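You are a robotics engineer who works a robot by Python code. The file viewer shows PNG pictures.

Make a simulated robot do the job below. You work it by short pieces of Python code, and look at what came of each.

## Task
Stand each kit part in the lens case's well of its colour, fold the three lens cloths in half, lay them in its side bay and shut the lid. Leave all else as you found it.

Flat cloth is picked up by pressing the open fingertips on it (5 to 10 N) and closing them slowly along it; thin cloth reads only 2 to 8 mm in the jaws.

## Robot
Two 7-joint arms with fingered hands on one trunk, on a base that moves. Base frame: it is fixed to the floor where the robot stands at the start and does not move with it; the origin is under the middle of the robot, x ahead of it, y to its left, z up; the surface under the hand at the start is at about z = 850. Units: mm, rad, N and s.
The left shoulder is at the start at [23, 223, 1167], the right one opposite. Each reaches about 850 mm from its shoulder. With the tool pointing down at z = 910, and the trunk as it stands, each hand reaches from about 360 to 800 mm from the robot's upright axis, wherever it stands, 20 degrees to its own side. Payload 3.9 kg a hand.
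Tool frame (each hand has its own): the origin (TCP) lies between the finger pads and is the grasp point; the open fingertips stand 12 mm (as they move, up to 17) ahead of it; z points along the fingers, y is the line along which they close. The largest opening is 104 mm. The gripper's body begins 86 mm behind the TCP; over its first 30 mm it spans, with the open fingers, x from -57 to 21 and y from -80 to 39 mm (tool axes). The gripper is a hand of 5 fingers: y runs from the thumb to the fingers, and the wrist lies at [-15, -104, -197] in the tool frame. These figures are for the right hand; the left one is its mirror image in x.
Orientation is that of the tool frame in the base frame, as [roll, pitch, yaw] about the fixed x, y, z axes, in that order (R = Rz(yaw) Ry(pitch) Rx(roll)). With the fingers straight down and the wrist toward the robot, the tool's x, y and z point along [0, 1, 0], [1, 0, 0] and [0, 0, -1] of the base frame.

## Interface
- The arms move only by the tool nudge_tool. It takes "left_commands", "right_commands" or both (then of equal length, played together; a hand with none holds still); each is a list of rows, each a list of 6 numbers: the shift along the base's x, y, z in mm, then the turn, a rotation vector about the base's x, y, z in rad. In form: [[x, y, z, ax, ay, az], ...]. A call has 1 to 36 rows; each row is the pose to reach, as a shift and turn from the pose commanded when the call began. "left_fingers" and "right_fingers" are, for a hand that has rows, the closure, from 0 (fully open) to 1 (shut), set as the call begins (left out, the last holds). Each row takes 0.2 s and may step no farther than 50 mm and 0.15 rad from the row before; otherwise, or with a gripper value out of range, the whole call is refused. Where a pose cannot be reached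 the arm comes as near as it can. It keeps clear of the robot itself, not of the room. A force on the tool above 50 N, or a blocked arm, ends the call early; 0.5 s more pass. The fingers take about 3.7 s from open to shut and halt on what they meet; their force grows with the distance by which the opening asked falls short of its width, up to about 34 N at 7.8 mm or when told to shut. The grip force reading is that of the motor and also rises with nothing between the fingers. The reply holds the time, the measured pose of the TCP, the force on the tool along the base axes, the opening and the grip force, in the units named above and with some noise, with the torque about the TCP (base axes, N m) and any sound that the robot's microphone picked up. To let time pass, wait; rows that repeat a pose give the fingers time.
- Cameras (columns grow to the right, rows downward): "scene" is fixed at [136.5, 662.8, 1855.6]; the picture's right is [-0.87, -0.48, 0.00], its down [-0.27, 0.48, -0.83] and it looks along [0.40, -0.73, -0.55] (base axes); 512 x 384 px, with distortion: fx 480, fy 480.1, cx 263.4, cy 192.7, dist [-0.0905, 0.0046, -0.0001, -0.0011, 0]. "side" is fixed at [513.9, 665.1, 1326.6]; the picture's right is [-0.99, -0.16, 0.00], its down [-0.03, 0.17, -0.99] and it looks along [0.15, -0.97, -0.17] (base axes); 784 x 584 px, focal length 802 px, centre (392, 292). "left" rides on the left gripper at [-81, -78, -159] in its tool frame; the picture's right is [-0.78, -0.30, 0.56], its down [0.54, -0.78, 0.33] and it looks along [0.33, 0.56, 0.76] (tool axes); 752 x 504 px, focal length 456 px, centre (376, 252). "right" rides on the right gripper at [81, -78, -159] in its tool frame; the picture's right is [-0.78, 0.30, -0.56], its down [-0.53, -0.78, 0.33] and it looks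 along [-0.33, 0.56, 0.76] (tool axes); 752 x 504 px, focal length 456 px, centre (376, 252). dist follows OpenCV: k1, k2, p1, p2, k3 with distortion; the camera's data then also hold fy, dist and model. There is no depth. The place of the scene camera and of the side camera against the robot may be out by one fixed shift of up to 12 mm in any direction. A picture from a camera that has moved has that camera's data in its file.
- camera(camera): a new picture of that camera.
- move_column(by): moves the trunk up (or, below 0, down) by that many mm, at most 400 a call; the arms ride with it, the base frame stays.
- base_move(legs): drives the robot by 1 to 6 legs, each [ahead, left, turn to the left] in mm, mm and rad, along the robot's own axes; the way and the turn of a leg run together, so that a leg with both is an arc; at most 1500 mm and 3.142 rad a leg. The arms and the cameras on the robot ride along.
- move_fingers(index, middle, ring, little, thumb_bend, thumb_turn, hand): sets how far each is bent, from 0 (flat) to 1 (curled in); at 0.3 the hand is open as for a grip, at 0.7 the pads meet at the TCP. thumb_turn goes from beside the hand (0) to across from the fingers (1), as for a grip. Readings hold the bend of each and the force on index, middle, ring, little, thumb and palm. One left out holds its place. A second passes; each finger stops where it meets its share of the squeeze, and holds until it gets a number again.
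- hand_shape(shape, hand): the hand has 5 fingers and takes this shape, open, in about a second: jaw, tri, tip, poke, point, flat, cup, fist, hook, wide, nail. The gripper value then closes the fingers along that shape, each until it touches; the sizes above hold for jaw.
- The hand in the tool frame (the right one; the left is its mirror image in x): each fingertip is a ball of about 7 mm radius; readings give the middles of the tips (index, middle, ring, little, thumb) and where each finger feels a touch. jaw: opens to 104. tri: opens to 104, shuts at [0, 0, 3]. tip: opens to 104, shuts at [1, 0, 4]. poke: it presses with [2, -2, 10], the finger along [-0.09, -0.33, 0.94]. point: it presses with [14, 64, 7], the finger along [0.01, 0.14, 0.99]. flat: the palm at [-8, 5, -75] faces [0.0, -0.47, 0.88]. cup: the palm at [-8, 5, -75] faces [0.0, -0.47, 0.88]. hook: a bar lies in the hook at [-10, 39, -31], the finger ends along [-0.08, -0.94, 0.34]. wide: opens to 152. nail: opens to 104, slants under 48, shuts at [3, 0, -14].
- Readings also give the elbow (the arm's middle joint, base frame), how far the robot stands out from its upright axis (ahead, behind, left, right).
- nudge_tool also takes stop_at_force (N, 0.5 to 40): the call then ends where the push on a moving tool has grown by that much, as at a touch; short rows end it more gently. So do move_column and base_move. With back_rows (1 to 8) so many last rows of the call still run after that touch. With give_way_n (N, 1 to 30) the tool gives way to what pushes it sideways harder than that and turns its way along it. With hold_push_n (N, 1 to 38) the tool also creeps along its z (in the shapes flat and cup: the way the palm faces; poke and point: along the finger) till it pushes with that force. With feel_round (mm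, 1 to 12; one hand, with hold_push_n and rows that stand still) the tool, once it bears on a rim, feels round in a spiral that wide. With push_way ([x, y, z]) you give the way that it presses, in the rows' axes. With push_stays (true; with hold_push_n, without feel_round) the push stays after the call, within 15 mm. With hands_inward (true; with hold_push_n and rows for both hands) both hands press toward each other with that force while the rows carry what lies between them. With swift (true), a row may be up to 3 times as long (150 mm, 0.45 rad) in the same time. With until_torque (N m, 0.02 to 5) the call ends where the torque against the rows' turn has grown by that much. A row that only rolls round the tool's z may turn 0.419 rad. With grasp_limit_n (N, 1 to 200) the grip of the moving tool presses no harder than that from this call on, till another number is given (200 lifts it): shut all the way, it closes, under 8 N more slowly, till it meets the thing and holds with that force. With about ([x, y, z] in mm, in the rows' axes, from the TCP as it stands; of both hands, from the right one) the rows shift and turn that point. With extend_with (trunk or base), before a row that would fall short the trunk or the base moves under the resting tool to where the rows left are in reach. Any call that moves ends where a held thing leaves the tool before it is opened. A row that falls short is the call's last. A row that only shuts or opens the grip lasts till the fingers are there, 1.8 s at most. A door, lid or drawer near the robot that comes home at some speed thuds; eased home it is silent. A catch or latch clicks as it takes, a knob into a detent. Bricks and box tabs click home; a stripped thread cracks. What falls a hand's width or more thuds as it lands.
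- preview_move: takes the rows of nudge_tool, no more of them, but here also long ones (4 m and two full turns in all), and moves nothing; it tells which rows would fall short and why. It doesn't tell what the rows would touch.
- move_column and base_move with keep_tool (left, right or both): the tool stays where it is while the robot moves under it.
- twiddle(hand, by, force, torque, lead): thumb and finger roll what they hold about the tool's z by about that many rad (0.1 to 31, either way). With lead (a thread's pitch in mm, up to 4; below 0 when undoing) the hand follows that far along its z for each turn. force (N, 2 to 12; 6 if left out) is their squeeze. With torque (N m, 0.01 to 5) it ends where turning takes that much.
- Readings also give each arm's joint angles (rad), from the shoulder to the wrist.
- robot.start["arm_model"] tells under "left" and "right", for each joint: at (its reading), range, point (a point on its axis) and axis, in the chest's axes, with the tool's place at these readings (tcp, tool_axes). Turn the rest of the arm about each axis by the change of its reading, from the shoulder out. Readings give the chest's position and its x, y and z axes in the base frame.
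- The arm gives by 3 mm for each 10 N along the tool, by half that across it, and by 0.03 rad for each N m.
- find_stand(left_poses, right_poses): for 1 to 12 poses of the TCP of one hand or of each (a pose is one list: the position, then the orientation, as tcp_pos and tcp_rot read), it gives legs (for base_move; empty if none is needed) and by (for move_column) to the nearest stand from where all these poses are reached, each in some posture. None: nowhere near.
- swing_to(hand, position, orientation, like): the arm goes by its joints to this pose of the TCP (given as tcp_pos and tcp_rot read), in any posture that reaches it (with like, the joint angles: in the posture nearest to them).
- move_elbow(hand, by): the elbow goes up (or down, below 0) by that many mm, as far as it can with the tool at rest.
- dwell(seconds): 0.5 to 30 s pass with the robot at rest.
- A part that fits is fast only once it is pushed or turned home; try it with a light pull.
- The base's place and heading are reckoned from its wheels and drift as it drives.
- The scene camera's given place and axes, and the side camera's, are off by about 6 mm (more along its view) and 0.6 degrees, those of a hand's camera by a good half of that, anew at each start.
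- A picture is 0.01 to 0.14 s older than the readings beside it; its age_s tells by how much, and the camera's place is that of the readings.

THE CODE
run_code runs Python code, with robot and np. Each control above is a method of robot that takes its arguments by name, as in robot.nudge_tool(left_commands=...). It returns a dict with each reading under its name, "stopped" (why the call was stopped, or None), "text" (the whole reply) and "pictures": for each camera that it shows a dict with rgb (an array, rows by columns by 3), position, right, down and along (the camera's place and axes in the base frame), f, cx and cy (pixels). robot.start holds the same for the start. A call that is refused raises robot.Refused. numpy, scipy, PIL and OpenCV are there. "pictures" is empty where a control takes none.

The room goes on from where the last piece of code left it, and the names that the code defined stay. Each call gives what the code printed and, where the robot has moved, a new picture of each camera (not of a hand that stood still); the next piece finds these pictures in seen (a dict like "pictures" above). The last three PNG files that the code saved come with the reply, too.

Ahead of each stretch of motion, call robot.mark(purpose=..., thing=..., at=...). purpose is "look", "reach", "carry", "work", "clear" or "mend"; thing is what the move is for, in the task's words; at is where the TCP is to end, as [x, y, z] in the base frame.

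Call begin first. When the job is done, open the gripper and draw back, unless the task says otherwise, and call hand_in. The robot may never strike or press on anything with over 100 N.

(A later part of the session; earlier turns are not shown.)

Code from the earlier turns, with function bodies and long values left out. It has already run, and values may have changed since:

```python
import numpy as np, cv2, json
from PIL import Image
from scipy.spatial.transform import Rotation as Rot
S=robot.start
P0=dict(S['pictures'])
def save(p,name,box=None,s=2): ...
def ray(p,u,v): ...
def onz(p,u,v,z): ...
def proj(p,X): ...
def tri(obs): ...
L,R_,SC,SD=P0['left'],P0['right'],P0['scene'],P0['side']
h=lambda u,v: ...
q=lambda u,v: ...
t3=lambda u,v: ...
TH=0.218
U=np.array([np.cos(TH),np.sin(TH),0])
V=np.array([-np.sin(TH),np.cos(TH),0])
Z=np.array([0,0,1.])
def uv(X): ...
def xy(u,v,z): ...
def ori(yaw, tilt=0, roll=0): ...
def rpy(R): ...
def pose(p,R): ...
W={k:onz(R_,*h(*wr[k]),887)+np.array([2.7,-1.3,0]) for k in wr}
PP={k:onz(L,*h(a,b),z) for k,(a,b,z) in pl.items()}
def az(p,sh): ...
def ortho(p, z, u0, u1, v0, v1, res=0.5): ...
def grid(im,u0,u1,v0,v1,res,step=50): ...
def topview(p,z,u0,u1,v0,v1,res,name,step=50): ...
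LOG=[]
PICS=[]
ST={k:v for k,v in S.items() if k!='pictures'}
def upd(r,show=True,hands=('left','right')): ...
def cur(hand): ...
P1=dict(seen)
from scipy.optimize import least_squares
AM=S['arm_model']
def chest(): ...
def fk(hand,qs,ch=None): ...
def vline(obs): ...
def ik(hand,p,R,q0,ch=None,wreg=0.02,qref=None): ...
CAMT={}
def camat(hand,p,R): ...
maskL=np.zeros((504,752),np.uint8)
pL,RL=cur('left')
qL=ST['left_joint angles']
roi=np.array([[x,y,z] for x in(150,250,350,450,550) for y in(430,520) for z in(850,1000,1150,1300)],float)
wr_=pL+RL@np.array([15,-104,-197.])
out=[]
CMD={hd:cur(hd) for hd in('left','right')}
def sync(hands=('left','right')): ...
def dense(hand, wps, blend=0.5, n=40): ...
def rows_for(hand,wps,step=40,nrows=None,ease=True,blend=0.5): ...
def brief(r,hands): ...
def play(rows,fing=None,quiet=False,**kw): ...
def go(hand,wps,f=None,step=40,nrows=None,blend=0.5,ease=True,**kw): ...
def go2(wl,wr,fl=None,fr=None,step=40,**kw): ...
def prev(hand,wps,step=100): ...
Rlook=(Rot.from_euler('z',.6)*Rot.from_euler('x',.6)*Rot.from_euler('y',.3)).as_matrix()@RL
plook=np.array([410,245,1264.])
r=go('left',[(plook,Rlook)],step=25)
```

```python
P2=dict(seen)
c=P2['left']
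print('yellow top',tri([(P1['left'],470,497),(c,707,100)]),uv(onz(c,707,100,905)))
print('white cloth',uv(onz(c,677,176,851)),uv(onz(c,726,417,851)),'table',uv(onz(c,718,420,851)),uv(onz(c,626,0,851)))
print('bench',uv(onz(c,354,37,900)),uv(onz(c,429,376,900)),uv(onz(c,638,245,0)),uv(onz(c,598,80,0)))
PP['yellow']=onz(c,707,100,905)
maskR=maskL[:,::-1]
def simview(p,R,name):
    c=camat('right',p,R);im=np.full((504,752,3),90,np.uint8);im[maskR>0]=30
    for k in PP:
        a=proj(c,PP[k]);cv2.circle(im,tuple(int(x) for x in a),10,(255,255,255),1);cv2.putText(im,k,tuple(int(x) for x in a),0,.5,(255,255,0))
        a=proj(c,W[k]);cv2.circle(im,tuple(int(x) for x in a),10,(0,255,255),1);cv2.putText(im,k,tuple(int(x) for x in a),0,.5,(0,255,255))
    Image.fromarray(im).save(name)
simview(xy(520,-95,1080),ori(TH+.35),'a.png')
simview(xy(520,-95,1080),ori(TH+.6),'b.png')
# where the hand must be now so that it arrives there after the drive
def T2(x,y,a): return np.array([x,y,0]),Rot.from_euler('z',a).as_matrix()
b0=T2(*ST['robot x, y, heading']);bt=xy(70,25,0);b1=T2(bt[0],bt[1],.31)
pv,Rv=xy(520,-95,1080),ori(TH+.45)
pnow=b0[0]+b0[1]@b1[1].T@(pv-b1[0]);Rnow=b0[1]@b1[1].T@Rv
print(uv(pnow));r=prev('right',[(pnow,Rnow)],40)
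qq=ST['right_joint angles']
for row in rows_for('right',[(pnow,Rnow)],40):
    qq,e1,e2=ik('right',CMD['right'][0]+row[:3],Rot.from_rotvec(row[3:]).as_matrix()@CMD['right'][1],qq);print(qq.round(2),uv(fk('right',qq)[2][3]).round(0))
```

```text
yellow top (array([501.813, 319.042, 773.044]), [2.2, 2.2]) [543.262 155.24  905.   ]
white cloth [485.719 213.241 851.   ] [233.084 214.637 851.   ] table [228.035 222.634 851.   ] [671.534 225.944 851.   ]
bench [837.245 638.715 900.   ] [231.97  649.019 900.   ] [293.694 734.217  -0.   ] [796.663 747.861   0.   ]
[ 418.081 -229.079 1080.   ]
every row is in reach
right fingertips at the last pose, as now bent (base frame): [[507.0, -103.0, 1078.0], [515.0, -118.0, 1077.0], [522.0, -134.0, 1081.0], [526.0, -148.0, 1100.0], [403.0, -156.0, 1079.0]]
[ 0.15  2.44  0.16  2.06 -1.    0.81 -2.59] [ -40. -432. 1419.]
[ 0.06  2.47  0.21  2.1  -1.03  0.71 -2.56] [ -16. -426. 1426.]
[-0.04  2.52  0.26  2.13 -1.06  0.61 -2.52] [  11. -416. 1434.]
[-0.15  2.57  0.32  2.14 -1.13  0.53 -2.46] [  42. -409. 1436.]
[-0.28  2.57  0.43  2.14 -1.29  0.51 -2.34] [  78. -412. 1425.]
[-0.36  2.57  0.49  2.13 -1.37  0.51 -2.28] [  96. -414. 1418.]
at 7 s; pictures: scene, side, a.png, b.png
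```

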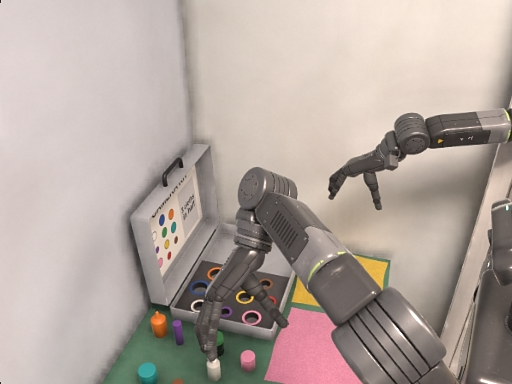

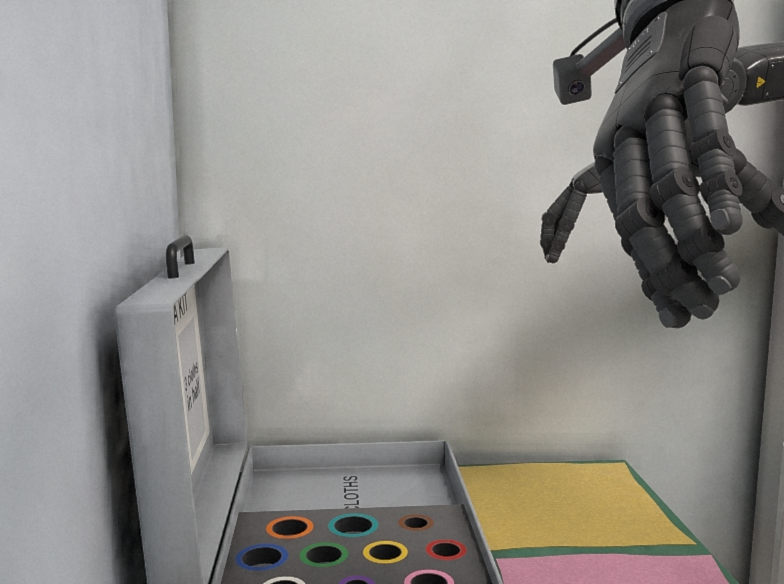

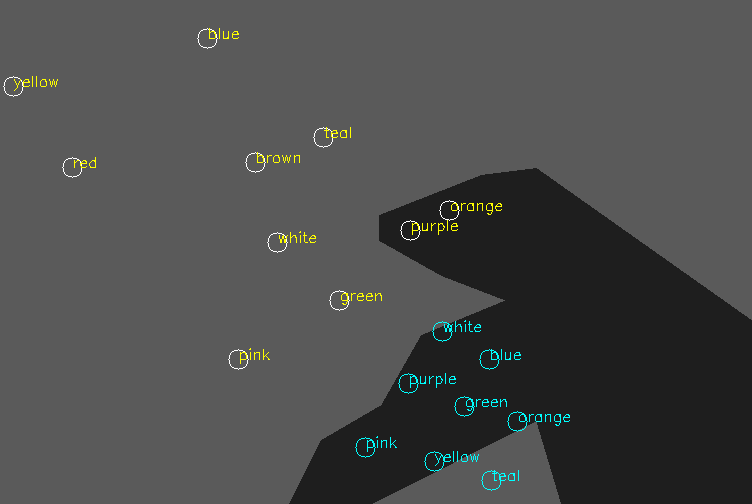

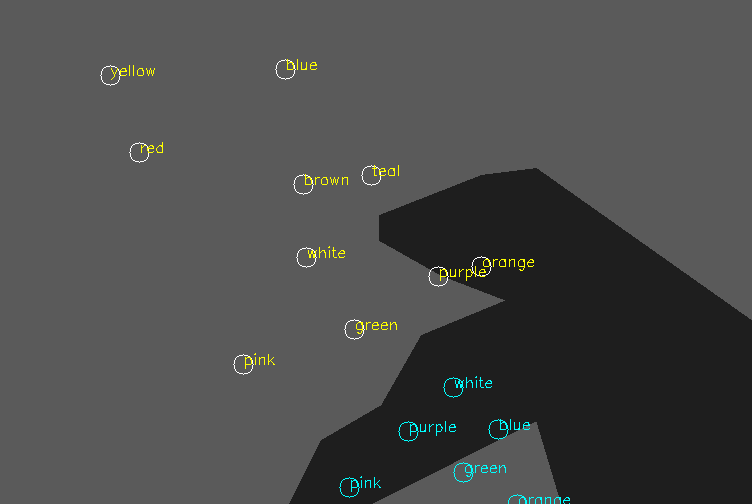

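```python
PICS=[]
def keep(name,pc,hand,tag):
    PICS.append(dict(name=name,pic=pc,hand=hand,tag=tag,st=dict(ST)))
VIEWS={}
def stash(name,hand='right',pc=None):
    pc=pc or robot.camera(camera=hand)['pictures'][hand]
    VIEWS[name]=dict(pic=pc,hand=hand,pose=cur(hand),st=dict(ST));return pc
VIEWS['r0']=dict(pic=P0['right'],hand='right',st=dict(S));VIEWS['l0']=dict(pic=P0['left'],hand='left',st=dict(S))
VIEWS['r1']=dict(pic=P1['right'],hand='right',st=dict(LOG[0]));VIEWS['l1']=dict(pic=P1['left'],hand='left',st=dict(LOG[0]))
VIEWS['l2']=dict(pic=P2['left'],hand='left',st=dict(ST))
robot.mark(purpose='reach',thing='pink kit part',at=PP['pink'].round().tolist())
r=upd(robot.hand_shape(shape='tri',hand='right'),False);print(r['right_fingertips'],r['right_bend'])
r=go('right',[(pnow,Rnow)],f=0.42,step=35)
print(r['right_fingertips'],r['right_bend'],r['stands out'])
pc=stash('r2');print({k:v for k,v in pc.items() if k!='rgb'})
```

```text
[[8.7, 58.3, 3.1], [-9.2, 59.0, 3.7], [-25.1, -6.5, -51.9], [-36.6, -8.5, -57.5], [-0.6, -58.5, 1.5]] [0.31, 0.3, 0.93, 0.93, 0.3, 0.97]
[8.7] right uv[ 353.7 -368.4 1191.1] err[ -32.7 -150.   111.1] 0.340 F[0.0, -0.1, 0.0] gap 64.5 gf 2.9 ff[0.0, 0.0, 0.0, 0.0, 0.0, 0.1] elbow[ -45. -438. 1414.] q[0.168, 2.41, 0.166, 2.046, -1.014, 0.86, -2.592]
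    right joints allow a turn about the tool's z of: [1.745, -0.349] | the right forearm leant on something, up to 14 N | stops so far: 2 | stopped in row 3 (right hand): the arm was blocked (forearm on something outside); the commanded pose is now the measured one
[[9.2, 38.3, 3.2], [-9.3, 39.1, 4.6], [-25.0, -6.7, -55.5], [-36.4, -8.0, -62.1], [-0.3, -39.3, 2.7]] [0.46, 0.45, 0.95, 0.96, 0.45, 0.99] [490.0, 380.0, 370.0, 520.0]
{'position': array([ 340.2, -209.7, 1351.1]), 'right': array([ 0.356, -0.75 ,  0.556]), 'down': array([-0.733, -0.594, -0.332]), 'along': array([ 0.58 , -0.289, -0.761]), 'f': 456.3, 'cx': 376.0, 'cy': 252.0, 'age_s': 0.028}
at 9 s; pictures: scene, right, side
```

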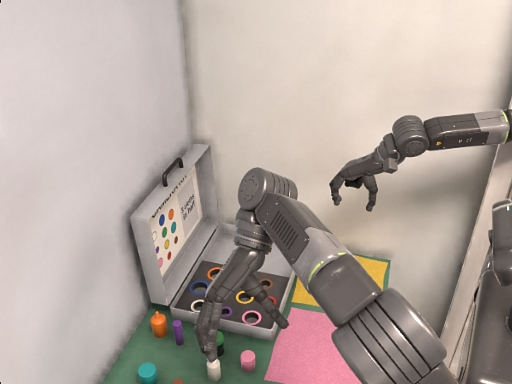

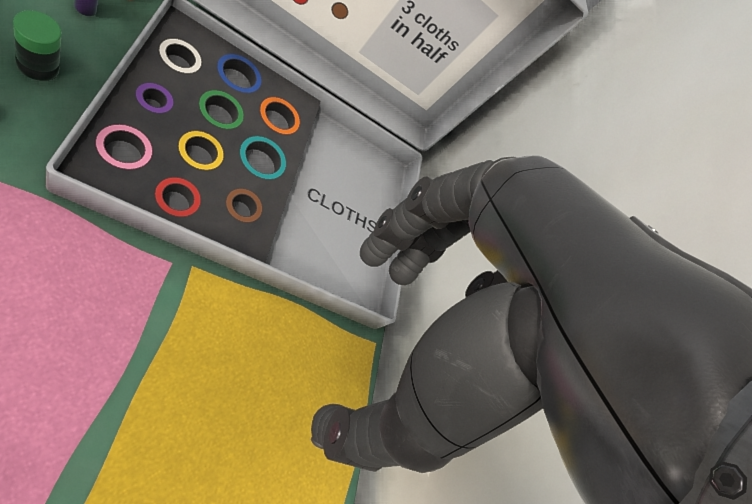

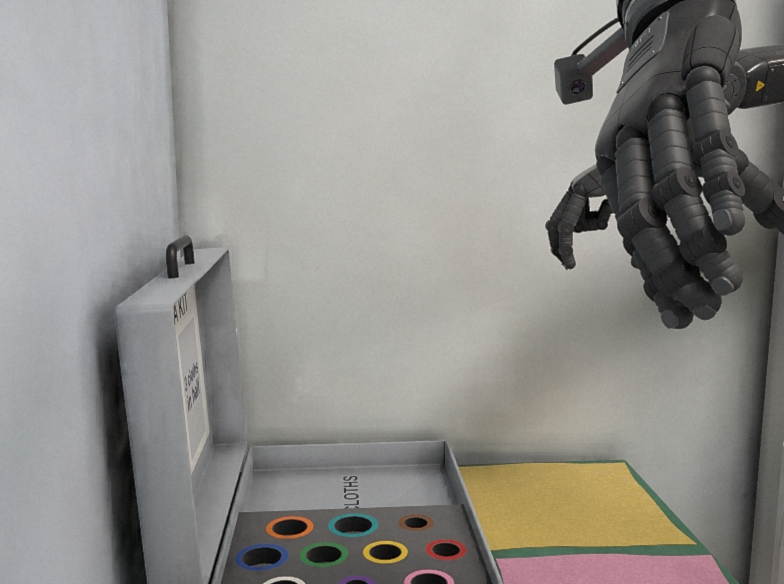

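```python
P3=dict(seen)
print(LOG[-1]['text'])
def enh(p,box,s,g=1.0):
    im=p['rgb'][box[1]:box[3],box[0]:box[2]].astype(float)
    lo,hi=np.percentile(im,1),np.percentile(im,99.5);im=np.clip((im-lo)/(hi-lo),0,1)**g*255
    return cv2.resize(im.astype(np.uint8),None,fx=s,fy=s,interpolation=cv2.INTER_CUBIC)
Image.fromarray(np.hstack([enh(P0['scene'],(440,0,512,240),6),enh(P3['scene'],(440,0,512,240),6)])).save('a.png')
Image.fromarray(enh(P0['side'],(700,300,784,584),5)).save('b.png')
for name,p,pts in(('scene',SC,[(490,150),(427,380),(512,85),(512,150),(445,380),(463,380)]),('side',SD,[(750,580),(758,580),(778,580)])):
    for a in pts:
        o,d=ray(p,*a);print(name,a,[uv(o+d*(v-o@V)/(d@V)).round(0) for v in(-620,-560,-510)])
```

```text
clock: 8.7
left_tcp_pos: [408.5, 247.2, 1264.4]
left_tcp_rot: [-2.882, -0.616, 2.241]
left_contact_force: [0.1, -0.5, -0.3]
left_wrist_torque: [0.09, 0.01, 0.0]
left_finger_gap: 103.5
left_grasp_force: 0.1
left_shape: jaw
left_bend: [0.3, 0.3, 0.3, 0.3, 0.3, 0.97]
left_finger forces: [0.0, 0.0, 0.1, 0.1, 0.1, 0.1]
left_fingertips: [[-6.2, 57.9, 3.5], [12.0, 59.5, 3.7], [27.9, 59.9, 0.4], [42.6, 56.7, -19.3], [0.6, -59.5, 2.1]]
left_joint angles: [2.646, 0.257, -2.297, 1.363, -1.136, 2.009, -2.072]
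left_elbow: [194.0, 304.0, 1435.0]
right_tcp_pos: [425.0, -283.2, 1191.1]
right_tcp_rot: [-3.142, -0.002, 1.649]
right_contact_force: [0.0, -0.1, 0.0]
right_wrist_torque: [0.02, -0.01, 0.01]
right_finger_gap: 64.5
right_grasp_force: 2.9
right_shape: tri
right_bend: [0.46, 0.45, 0.95, 0.96, 0.45, 0.99]
right_finger forces: [0.0, 0.0, 0.0, 0.0, 0.0, 0.1]
right_fingertips: [[9.2, 38.3, 3.2], [-9.3, 39.1, 4.6], [-25.0, -6.7, -55.5], [-36.4, -8.0, -62.1], [-0.3, -39.3, 2.7]]
right_joint angles: [0.168, 2.41, 0.166, 2.046, -1.014, 0.86, -2.592]
right_elbow: [51.0, -437.0, 1414.0]
right joints allow a turn about the tool's z of: [1.745, -0.349]
the right forearm leant on something, up to 14 N
trunk travel left (down, up): [-283.0, 109.0]
robot x, y, heading: [11.7, 1.1, 0.06]
stands out: [490.0, 380.0, 370.0, 520.0]
chest position: [-5.2, -1.1, 1167.9]
chest axes: [[0.9973, 0.0597, -0.0436], [-0.0597, 0.9982, 0.0002], [0.0435, 0.0024, 0.9991]]
stops so far: 2
stopped in row 3 (right hand): the arm was blocked (forearm on something outside); the commanded pose is now the measured one
scene (490, 150) [array([  11., -620., 1259.]), array([  23., -560., 1288.]), array([  34., -510., 1312.])]
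scene (427, 380) [array([ -14., -620.,  264.]), array([   1., -560.,  341.]), array([  12., -510.,  405.])]
scene (512, 85) [array([   1., -620., 1444.]), array([  14., -560., 1464.]), array([  25., -510., 1480.])]
scene (512, 150) [array([ -44., -620., 1268.]), array([ -29., -560., 1297.]), array([ -16., -510., 1320.])]
scene (445, 380) [array([ -77., -620.,  286.]), array([ -60., -560.,  362.]), array([ -45., -510.,  426.])]
scene (463, 380) [array([-139., -620.,  308.]), array([-118., -560.,  383.]), array([-102., -510.,  446.])]
side (750, 580) [array([  -4., -620.,  646.]), array([  29., -560.,  681.]), array([  57., -510.,  710.])]
side (758, 580) [array([ -18., -620.,  645.]), array([  17., -560.,  680.]), array([  45., -510.,  710.])]
side (778, 580) [array([ -51., -620.,  644.]), array([ -15., -560.,  679.]), array([  15., -510.,  709.])]
at 9 s; pictures: a.png, b.png
```

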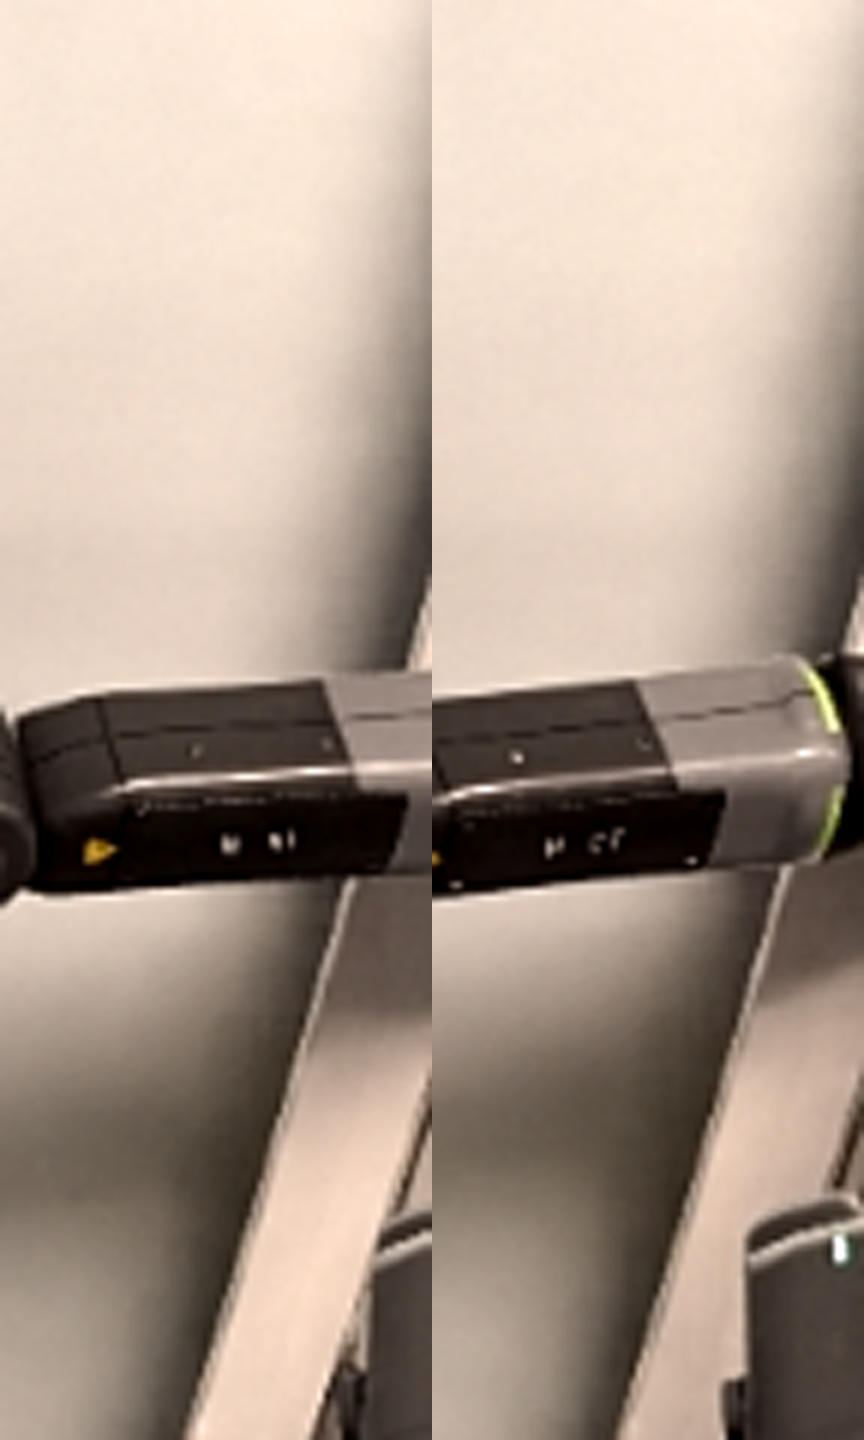

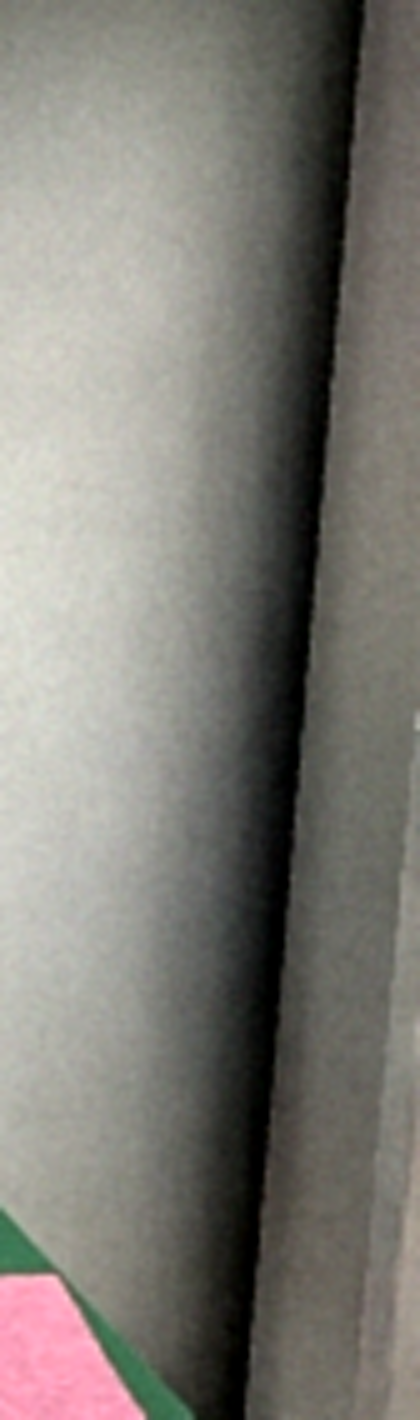

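```python
robot.mark(purpose='reach',thing='pink kit part',at=PP['pink'].round().tolist())
r=upd(robot.base_move(legs=[[55,60,0.23]]),False);sync();brief(r,['left','right']);print(r['robot x, y, heading'],uv(r['robot x, y, heading']))
pc=stash('r3')
```

```text
[11.9] left uv[ 453.8  170.3 1264.4] err[0. 0. 0.] 0.000 F[-0.3, -0.4, -0.2] gap 103.5 gf 0.1 ff[0.0, 0.1, 0.0, 0.0, 0.0, 0.0] elbow[ 254.  265. 1435.] q[2.649, 0.26, -2.295, 1.368, -1.134, 2.011, -2.07]
[11.9] right uv[ 367.6 -353.3 1191. ] err[0. 0. 0.] 0.000 F[0.3, 0.3, 0.2] gap 60.6 gf 0.0 ff[0.0, 0.0, 0.0, 0.1, 0.0, 0.1] elbow[ -30. -435. 1413.] q[0.171, 2.41, 0.164, 2.051, -1.014, 0.86, -2.588]
    the right forearm leant on something, up to 20 N | stops so far: 3 | stopped in leg 1: the robot was blocked (no touch is felt); the commanded pose is now the measured one
[19.6, 7.4, 0.087] [20.737  2.986  0.087]
at 12 s; pictures: scene, right, left, side
```

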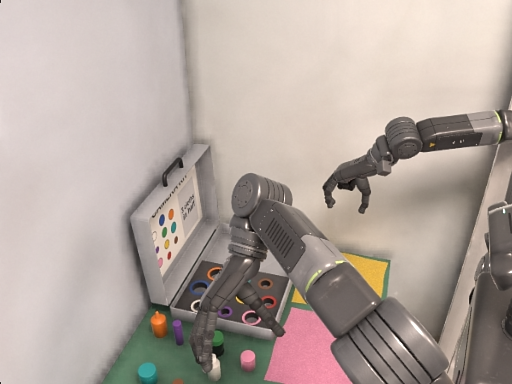

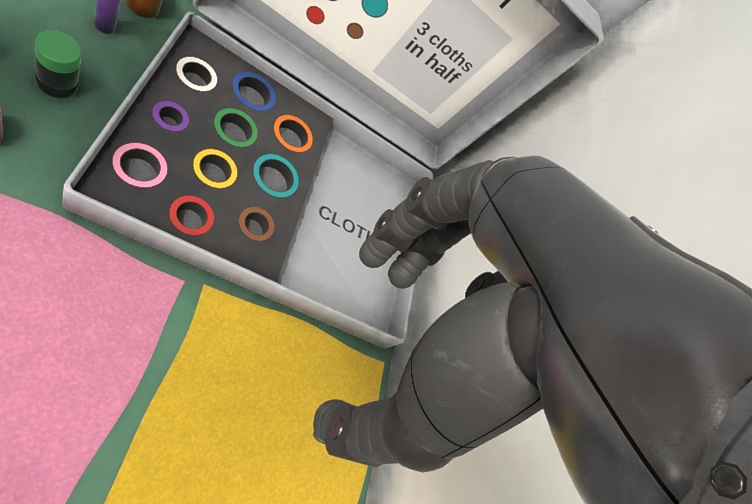

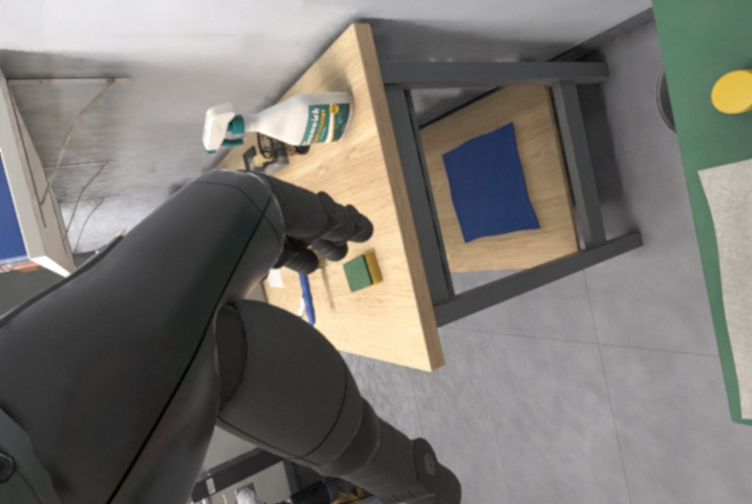

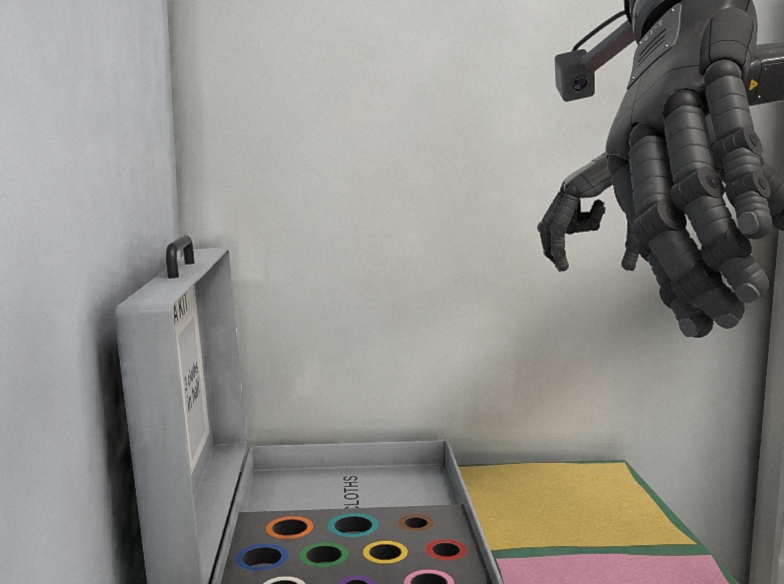

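```python
robot.mark(purpose='mend',thing='right elbow off the side panel',at=(cur('right')[0]+80*V).round().tolist())
r=upd(robot.base_move(legs=[[-11,80,0]]),False);sync();brief(r,['left','right']);print(r['robot x, y, heading'],uv(r['robot x, y, heading']))
pc=stash('r4')
```

```text
[15.6] left uv[ 454.4  207.  1264.5] err[0. 0. 0.] 0.000 F[-0.1, 0.2, -0.1] gap 103.5 gf 0.2 ff[0.1, 0.0, 0.0, 0.0, 0.0, 0.0] elbow[ 254.  305. 1435.] q[2.648, 0.258, -2.295, 1.367, -1.134, 2.011, -2.07]
[15.6] right uv[ 368.  -316.2 1190.3] err[0. 0. 0.] 0.000 F[0.2, 0.1, 0.1] gap 60.6 gf 0.1 ff[0.0, 0.1, 0.1, 0.0, 0.0, 0.0] elbow[ -29. -395. 1413.] q[0.171, 2.41, 0.164, 2.049, -1.014, 0.86, -2.588]
    the right forearm leant on something, up to 12 N | stops so far: 4 | stopped in leg 1: the robot was blocked (the scanner: something stands in the base's way); the commanded pose is now the measured one
[14.1, 43.0, 0.083] [23.066 38.933  0.083]
at 16 s; pictures: scene, right, left, side
```

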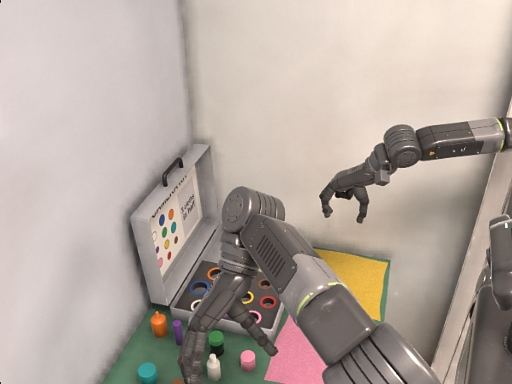

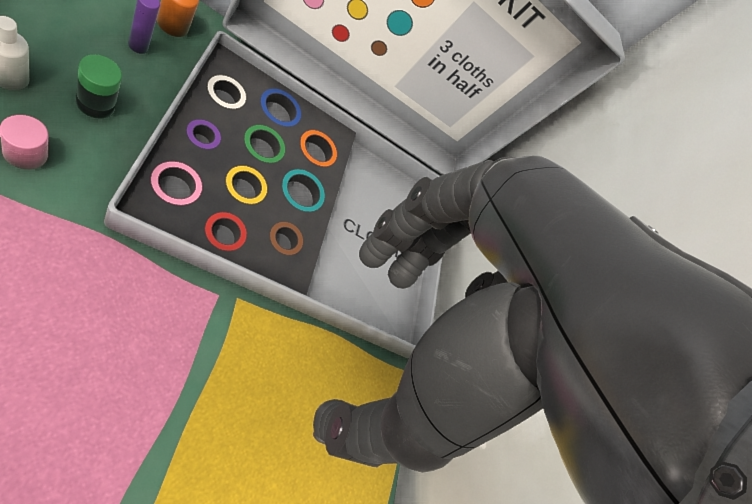

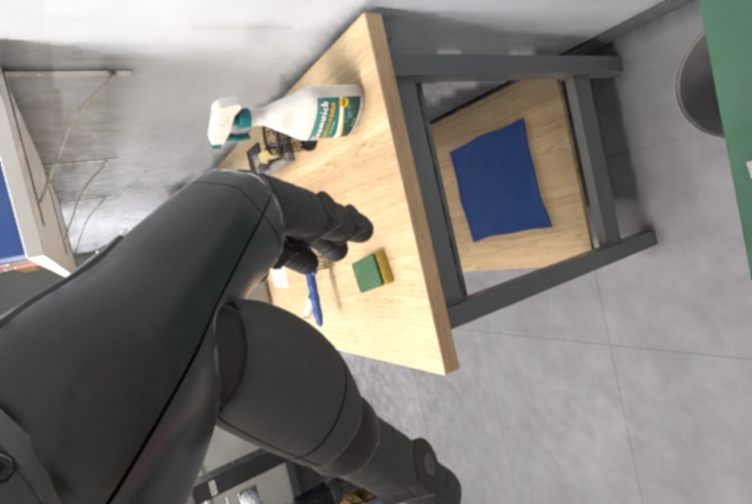

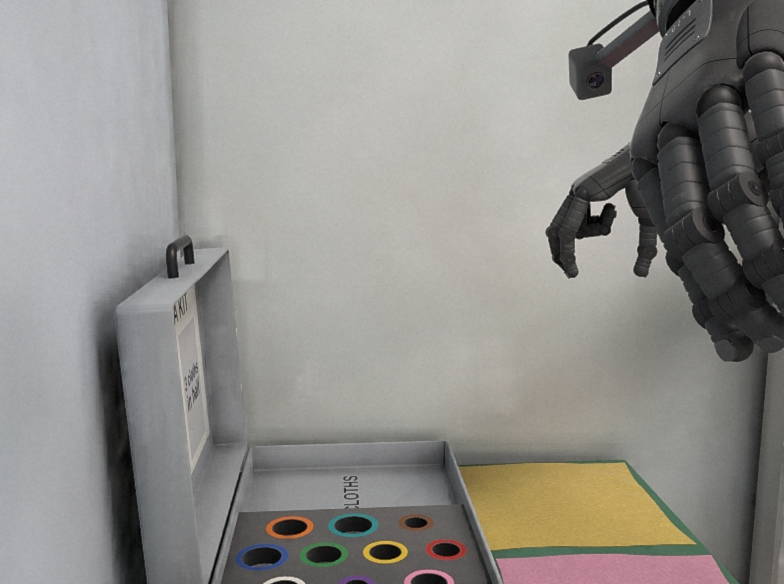

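```python
P4=dict(seen)
Image.fromarray(enh(P0['right'],(0,470,340,504),4,0.6)).save('a.png')
for a in[(5,497),(60,497),(110,499),(200,502)]: print(a,[onz(P0['right'],*a,z).round(0) for z in(0,300,600)])
c=P4['left']
for a in[(751,503),(470,503),(751,300),(690,90)]: print(a,uv(onz(c,*a,0)).round(0),uv(onz(c,*a,300)).round(0))
r=prev('right',[(xy(743,-279,905),ori(TH-.1))],100)
r=prev('right',[(xy(793,-121,905),ori(TH+.1))],100)
r=prev('right',[(xy(704,146,905),ori(TH+.45))],100)
```

```text
(5, 497) [array([ 213., -224.,    0.]), array([ 236., -226.,  300.]), array([ 258., -229.,  600.])]
(60, 497) [array([ 245., -319.,    0.]), array([ 260., -300.,  300.]), array([ 276., -282.,  600.])]
(110, 499) [array([ 272., -416.,    0.]), array([ 282., -376.,  300.]), array([ 291., -336.,  600.])]
(200, 502) [array([ 331., -617.,    0.]), array([ 327., -532.,  300.]), array([ 324., -448.,  600.])]
(751, 503) [-457.  613.    0.] [-246.  487.  300.]
(470, 503) [-986. 1870.    0.] [-657. 1466.  300.]
(751, 300) [118. 533.   0.] [202. 425. 300.]
(690, 90) [669. 583.   0.] [632. 463. 300.]
right hand would fall short: row 4, 5 (row 4: joint 1, 2 at its end (1 is at the shoulder); short by 36.0 mm and 0.0 rad; the last pose is in reach with the trunk moved by -50.0 mm; with extend_with the robot looks for a place from which the rows are in reach)
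right fingertips at the last pose, as now bent (base frame): [[822.0, -97.0, 902.0], [823.0, -115.0, 902.0], [781.0, -136.0, 961.0], [782.0, -147.0, 968.0], [748.0, -115.0, 903.0]]
right hand would fall short: row 4, 5, 6 (row 4: joint 1, 2 at its end (1 is at the shoulder); short by 50.0 mm and 0.017 rad; the last pose is in reach with the trunk moved by -200.0 mm; with extend_with the robot looks for a place from which the rows are in reach)
right fingertips at the last pose, as now bent (base frame): [[833.0, 75.0, 902.0], [838.0, 57.0, 902.0], [801.0, 28.0, 961.0], [804.0, 18.0, 968.0], [764.0, 42.0, 903.0]]
right hand would fall short: row 4, 5, 6, 7 (row 4: joint 1, 2 at its end (1 is at the shoulder); short by 65.0 mm and 0.052 rad; no clear posture reaches the last pose from here; it does with the base 100.0 mm ahead and 0.0 to the left; with extend_with the robot looks for a place from which the rows are in reach)
right fingertips at the last pose, as now bent (base frame): [[680.0, 326.0, 902.0], [690.0, 312.0, 902.0], [665.0, 272.0, 961.0], [671.0, 262.0, 968.0], [626.0, 272.0, 903.0]]
at 16 s; pictures: scene, side, a.png
```

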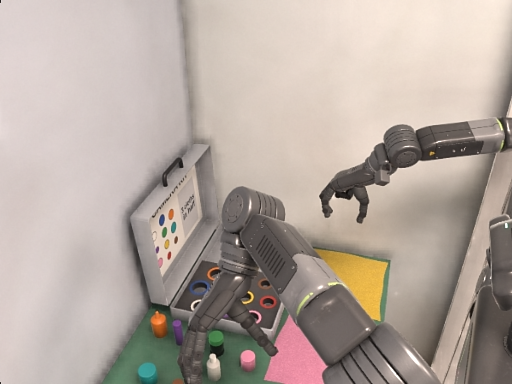

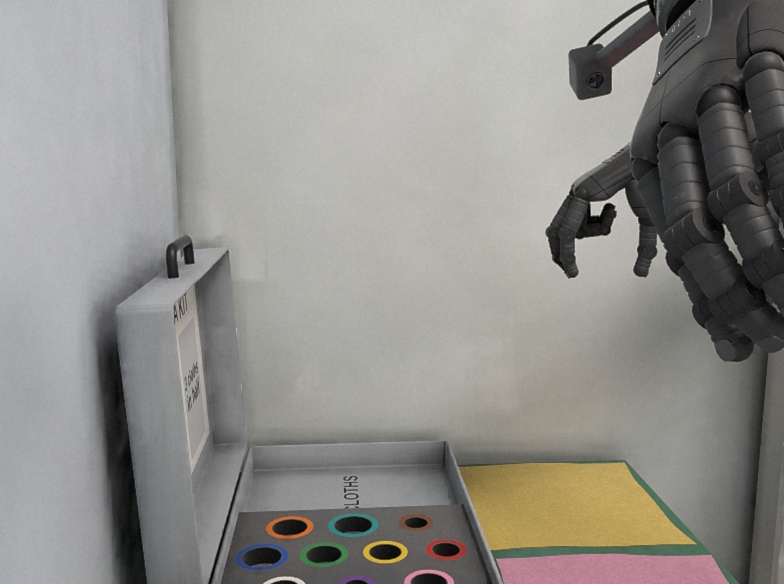

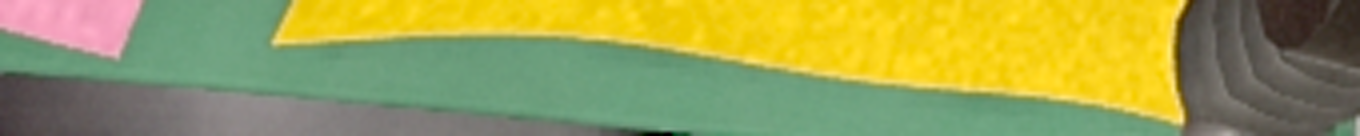

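```python
def swivel(hand,qq,ch=None):
    _,_,pts=fk(hand,qq,ch);s,e,w=pts[1],pts[3],pts[5];n=(w-s)/np.linalg.norm(w-s)
    dn=-Z+n*(n@Z);dn/=np.linalg.norm(dn);out=np.cross(dn,n)*(1 if hand=='right' else -1)
    if (out@V)*(1 if hand=='left' else -1)<0 and abs(n@U)>.3: out=-out
    d=e-s;return np.arctan2(d@out,d@dn)
def iks(hand,p,R,q0,sw,ch=None):
    lo,hi=np.array(AM[hand]['range']).T;q0=np.clip(np.array(q0,float),lo+1e-3,hi-1e-3)
    def f(qq):
        pp,RR,_=fk(hand,qq,ch)
        return np.r_[(pp-p)/100,Rot.from_matrix(RR@R.T).as_rotvec()*3,.1*(swivel(hand,qq,ch)-sw)]
    s=least_squares(f,q0,bounds=(lo,hi),max_nfev=60);e=f(s.x);return s.x,np.linalg.norm(e[:3])*100,np.linalg.norm(e[3:6])/3
q0=ST['right_joint angles'];s0=swivel('right',q0);print(s0,swivel('right',S['right_joint angles']))
tp,tR=xy(520,-195,1170),ori(TH+.05)
rows=rows_for('right',[(tp,tR)],35)
for rate in(0,-.05,-.1):
    qq=q0;print('rate',rate)
    for i,row in enumerate(rows):
        qq,e1,e2=iks('right',CMD['right'][0]+row[:3],Rot.from_rotvec(row[3:]).as_matrix()@CMD['right'][1],qq,s0+rate*(i+1));print(qq.round(2),uv(fk('right',qq)[2][3]).round(0),round(e1,1),round(swivel('right',qq),2))
r=prev('right',[(tp,tR)],35)
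```

```text
2.213855977498537 2.229772418379681
rate 0
[ 0.1   2.4   0.23  2.03 -1.04  0.86 -2.56] [ -13. -398. 1412.] 0.0 2.21
[-0.04  2.4   0.36  1.98 -1.1   0.87 -2.5 ] [  19. -401. 1411.] 0.0 2.21
[-0.17  2.41  0.49  1.93 -1.14  0.88 -2.46] [  52. -400. 1408.] 0.0 2.21
[-0.29  2.44  0.6   1.87 -1.17  0.89 -2.44] [  83. -396. 1405.] 0.0 2.21
[-0.41  2.48  0.69  1.79 -1.19  0.9  -2.43] [ 114. -387. 1401.] 0.0 2.21
[-0.51  2.54  0.77  1.71 -1.21  0.9  -2.44] [ 143. -376. 1396.] 0.0 2.21
[-0.55  2.56  0.81  1.67 -1.21  0.91 -2.44] [ 157. -370. 1393.] 0.0 2.21
rate -0.05
[ 0.09  2.36  0.27  2.03 -1.09  0.9  -2.53] [ -11. -408. 1404.] 0.0 2.16
[-0.08  2.33  0.46  1.98 -1.18  0.95 -2.45] [  25. -419. 1394.] 0.0 2.11
[-0.26  2.31  0.64  1.93 -1.25  1.   -2.4 ] [  62. -424. 1382.] 0.0 2.06
[-0.43  2.33  0.82  1.87 -1.32  1.05 -2.37] [  98. -424. 1370.] 0.0 2.01
[-0.59  2.36  0.98  1.79 -1.38  1.09 -2.36] [ 133. -420. 1357.] 0.0 1.96
[-0.73  2.41  1.12  1.71 -1.43  1.13 -2.37] [ 166. -411. 1343.] 0.0 1.91
[-0.82  2.43  1.21  1.66 -1.47  1.17 -2.37] [ 184. -407. 1331.] 0.0 1.86
rate -0.1
[ 0.07  2.32  0.31  2.03 -1.13  0.94 -2.51] [  -8. -417. 1395.] 0.0 2.11
[-0.14  2.25  0.56  1.98 -1.25  1.03 -2.42] [  33. -434. 1375.] 0.0 2.01
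[-0.38  2.23  0.83  1.93 -1.35  1.13 -2.36] [  75. -444. 1354.] 0.0 1.91
[-0.63  2.24  1.1   1.87 -1.45  1.21 -2.34] [ 117. -445. 1331.] 0.0 1.81
[-0.84  2.28  1.33  1.79 -1.53  1.29 -2.34] [ 158. -439. 1308.] 0.0 1.71
[-1.02  2.35  1.53  1.71 -1.62  1.37 -2.36] [ 195. -427. 1285.] 0.0 1.61
[-1.15  2.4   1.68  1.66 -1.7   1.44 -2.38] [ 217. -418. 1264.] 0.0 1.51
every row is in reach
right fingertips at the last pose, as now bent (base frame): [[584.0, -58.0, 1167.0], [588.0, -76.0, 1167.0], [549.0, -103.0, 1226.0], [551.0, -114.0, 1233.0], [513.0, -87.0, 1168.0]]
at 16 s; pictures: scene, side
```

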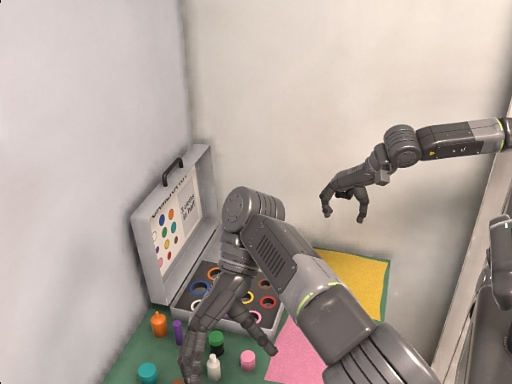

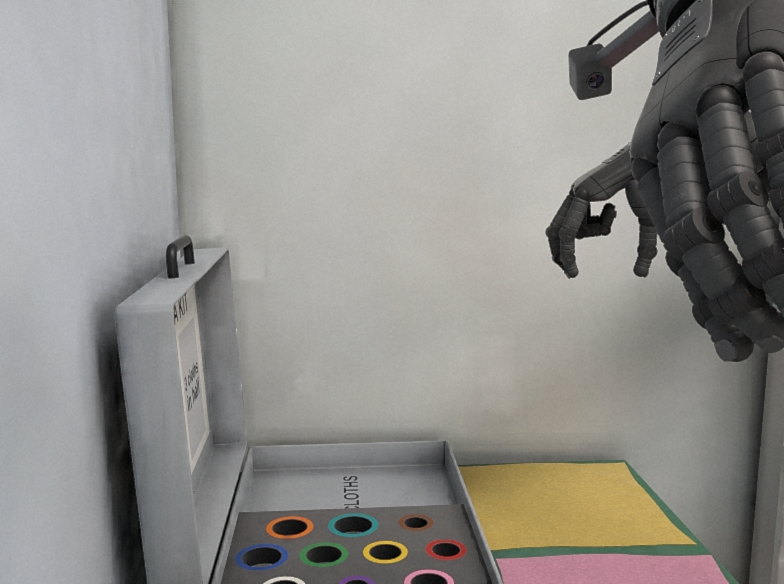

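```python
wps=[(xy(500,-285,1195),ori(TH-.05)),(tp,tR)]
rows=rows_for('right',wps,45)
worst=0
for rate in(-.05,):
    qq=q0
    for i,row in enumerate(rows):
        qq,e1,e2=iks('right',CMD['right'][0]+row[:3],Rot.from_rotvec(row[3:]).as_matrix()@CMD['right'][1],qq,s0+rate*(i+1));e=uv(fk('right',qq)[2][3]);print(e.round(0),end=' ')
        if e[0]<80: worst=min(worst,e[1])
print(worst)
if worst>-425:
    robot.mark(purpose='reach',thing='pink kit part',at=PP['pink'].round().tolist())
    r=go('right',wps,step=45);print(swivel('right',r['right_joint angles']));pc=stash('r5')
```

```text
[  -4. -408. 1404.] [  44. -417. 1393.] [  91. -418. 1380.] [ 133. -412. 1366.] [ 163. -406. 1353.] [ 180. -403. 1341.] -417.1621803193407
[18.0] right uv[ 520.  -193.9 1170.9] err[-0.3  1.   0.9] 0.003 F[0.2, -0.1, -0.1] gap 60.6 gf 0.0 ff[0.1, 0.0, 0.1, 0.0, 0.1, 0.1] elbow[ 170. -391. 1363.] q[-0.677, 2.487, 1.016, 1.669, -1.356, 1.051, -2.388]
    right joints allow a turn about the tool's z of: [0.524, -0.349] | stops so far: 4
2.0297595697170245
at 18 s; pictures: scene, right, side
```

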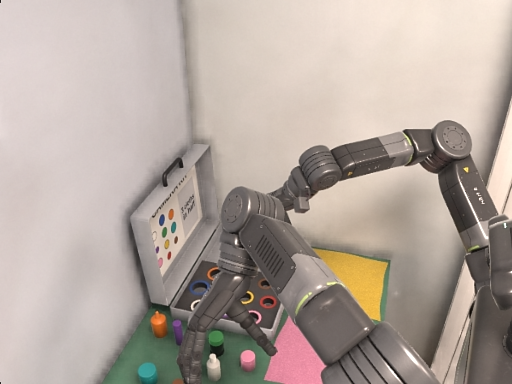

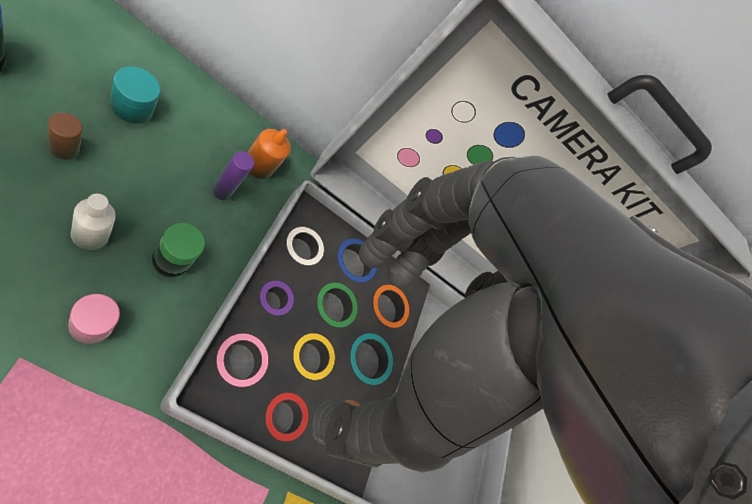

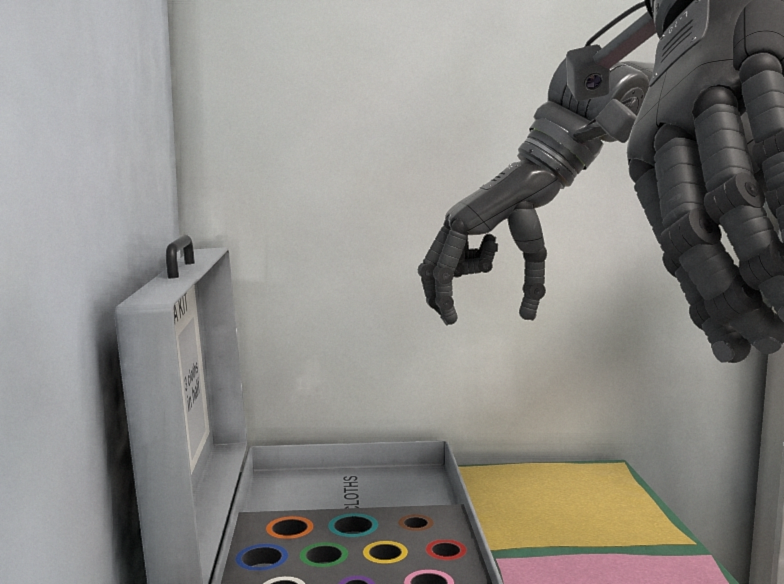

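```python
def chest_at(u,v,hd,dz=0):
    # chest pose for a base at table-frame (u,v), heading hd relative to the table
    Rb=Rot.from_euler('z',TH+hd).as_matrix()
    return xy(u,v,0)+Rb@np.array([-16.9,-5.5*0,1168.4+dz]),Rb@np.array(S['chest axes']).T
def rf(u,v,hd,p,R):
    Rb=Rot.from_euler('z',TH+hd).as_matrix();return xy(u,v,0)+Rb@np.array(p,float),Rb@R
print(ST['chest position'],ST['robot x, y, heading'])
sb=(-90,39,.42);ch=chest_at(*sb);qa=np.array(ST['right_joint angles'])
for pr,yaw in(((470,-120,1120),.2),((500,-170,1170),.15)):
  p,R=rf(*sb,pr,ori(yaw))
  for qi in([.8,.5,-.5,1.9,-1.5,1.3,-2.],[.8,.5,-.5,1.9,1.5,-1.3,1.]):
    qb,e1,e2=iks('right',p,R,qi,.8,ch);print(pr,qb.round(2),round(e1,1),round(swivel('right',qb,ch),2))
    if e1<1:
      for t in np.linspace(0,1,7):
        pp,RR,pts=fk('right',qa+(qb-qa)*t,ch);print('   ',uv(pp).round(0),RR[:,2].round(2),'el',uv(pts[3]).round(0),'wr',uv(pts[5]).round(0))
```

```text
[-6.8, 43.0, 1168.1] [14.1, 43.1, 0.083]
(470, -120, 1120) [ 1.33  0.46 -0.66  1.96 -2.2   2.01 -2.36] 0.0 0.85
    [ 458.  104. 1173.] [ 0. -0. -1.] el [ 267. -248. 1363.] wr [ 380.   32. 1370.]
    [ 511. -100. 1209.] [ 0.08  0.01 -1.  ] el [ 208. -363. 1338.] wr [ 398. -135. 1398.]
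    [ 502. -232. 1164.] [-0.    0.08 -1.  ] el [ 170. -434. 1253.] wr [ 394. -258. 1358.]
    [ 486. -242. 1081.] [-0.15  0.18 -0.97] el [ 178. -442. 1146.] wr [ 402. -289. 1282.]
    [ 477. -147. 1032.] [-0.27  0.2  -0.94] el [ 230. -386. 1065.] wr [ 419. -220. 1235.]
    [ 452.   -7. 1052.] [-0.25  0.11 -0.96] el [ 298. -282. 1046.] wr [ 402.  -88. 1254.]
    [ 388.  121. 1120.] [-0.  0. -1.] el [ 342. -159. 1098.] wr [ 312.   48. 1317.]
(470, -120, 1120) [ 1.33  0.46 -0.66  1.96  0.94 -2.01  0.79] 0.0 0.85
    [ 458.  104. 1173.] [ 0. -0. -1.] el [ 267. -248. 1363.] wr [ 380.   32. 1370.]
    [ 488.   55. 1322.] [-0.26  0.86 -0.44] el [ 208. -363. 1338.] wr [ 398. -135. 1398.]
    [ 531. -114. 1460.] [0.03 0.73 0.68] el [ 170. -434. 1253.] wr [ 394. -258. 1358.]
    [ 590. -301. 1403.] [ 0.61 -0.24  0.76] el [ 178. -442. 1146.] wr [ 402. -289. 1282.]
    [ 637. -263. 1217.] [ 0.88 -0.42 -0.22] el [ 230. -386. 1065.] wr [ 419. -220. 1235.]
    [ 572.  -36. 1117.] [ 0.48  0.04 -0.88] el [ 298. -282. 1046.] wr [ 402.  -88. 1254.]
    [ 388.  121. 1120.] [-0.  0. -1.] el [ 342. -159. 1098.] wr [ 312.   48. 1317.]
(500, -170, 1170) [ 1.45  0.52 -0.62  1.78 -2.16  2.01 -2.48] 0.0 0.81
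    [ 458.  104. 1173.] [ 0. -0. -1.] el [ 267. -248. 1363.] wr [ 380.   32. 1370.]
    [ 515. -102. 1228.] [ 0.11  0.02 -0.99] el [ 205. -363. 1342.] wr [ 396. -139. 1413.]
    [ 509. -244. 1196.] [ 0.05  0.1  -0.99] el [ 166. -434. 1260.] wr [ 391. -272. 1383.]
    [ 500. -266. 1118.] [-0.09  0.22 -0.97] el [ 177. -443. 1156.] wr [ 403. -317. 1313.]
    [ 502. -180. 1071.] [-0.22  0.25 -0.94] el [ 233. -390. 1082.] wr [ 432. -258. 1268.]
    [ 490.  -43. 1093.] [-0.23  0.15 -0.96] el [ 304. -292. 1073.] wr [ 433. -128. 1292.]
    [ 436.   88. 1170.] [ 0.  0. -1.] el [ 347. -176. 1135.] wr [ 356.   19. 1367.]
(500, -170, 1170) [ 1.45  0.52 -0.62  1.78  0.98 -2.01  0.66] 0.0 0.81
    [ 458.  104. 1173.] [ 0. -0. -1.] el [ 267. -248. 1363.] wr [ 380.   32. 1370.]
    [ 491.   51. 1343.] [-0.24  0.87 -0.43] el [ 205. -363. 1342.] wr [ 396. -139. 1413.]
    [ 529. -137. 1497.] [0.03 0.71 0.71] el [ 166. -434. 1260.] wr [ 391. -272. 1383.]
    [ 583. -349. 1443.] [ 0.54 -0.32  0.78] el [ 177. -443. 1156.] wr [ 403. -317. 1313.]
    [ 645. -325. 1253.] [ 0.83 -0.52 -0.2 ] el [ 233. -390. 1082.] wr [ 432. -258. 1268.]
    [ 607.  -92. 1156.] [ 0.49 -0.01 -0.87] el [ 303. -292. 1073.] wr [ 433. -128. 1292.]
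    [ 436.   88. 1170.] [ 0.  0. -1.] el [ 347. -176. 1135.] wr [ 356.   19. 1367.]
at 18 s; pictures: none, as the robot has not moved
```

```python
robot.mark(purpose='reach',thing='room to lower the right elbow, for the kit parts',at=xy(458,104,1171).round().tolist())
r=upd(robot.base_move(legs=[[-99,-13,0],[-12,0,0.555]]),False);sync();brief(r,['left','right']);print(r['robot x, y, heading'],uv(r['robot x, y, heading']),r['stands out'])
pc=stash('r6')
```

```text
[20.8] left uv[ 196.2  408.5 1264.3] err[0. 0. 0.] 0.000 F[0.0, 0.3, -0.1] gap 103.8 gf 0.1 ff[0.1, 0.1, 0.0, 0.0, 0.1, 0.0] elbow[ -27.  388. 1436.] q[2.648, 0.258, -2.295, 1.368, -1.134, 2.011, -2.07]
[20.8] right uv[ 459.8   99.1 1170.9] err[0. 0. 0.] 0.000 F[0.1, 0.1, -0.1] gap 60.6 gf 0.0 ff[0.0, 0.0, 0.0, 0.1, 0.0, 0.1] elbow[ 263. -251. 1363.] q[-0.677, 2.487, 1.016, 1.667, -1.354, 1.051, -2.389]
    stops so far: 4
[-93.7, 22.9, 0.629] [-86.53   42.623   0.629] [600.0, 380.0, 370.0, 490.0]
at 21 s; pictures: scene, right, left, side
```

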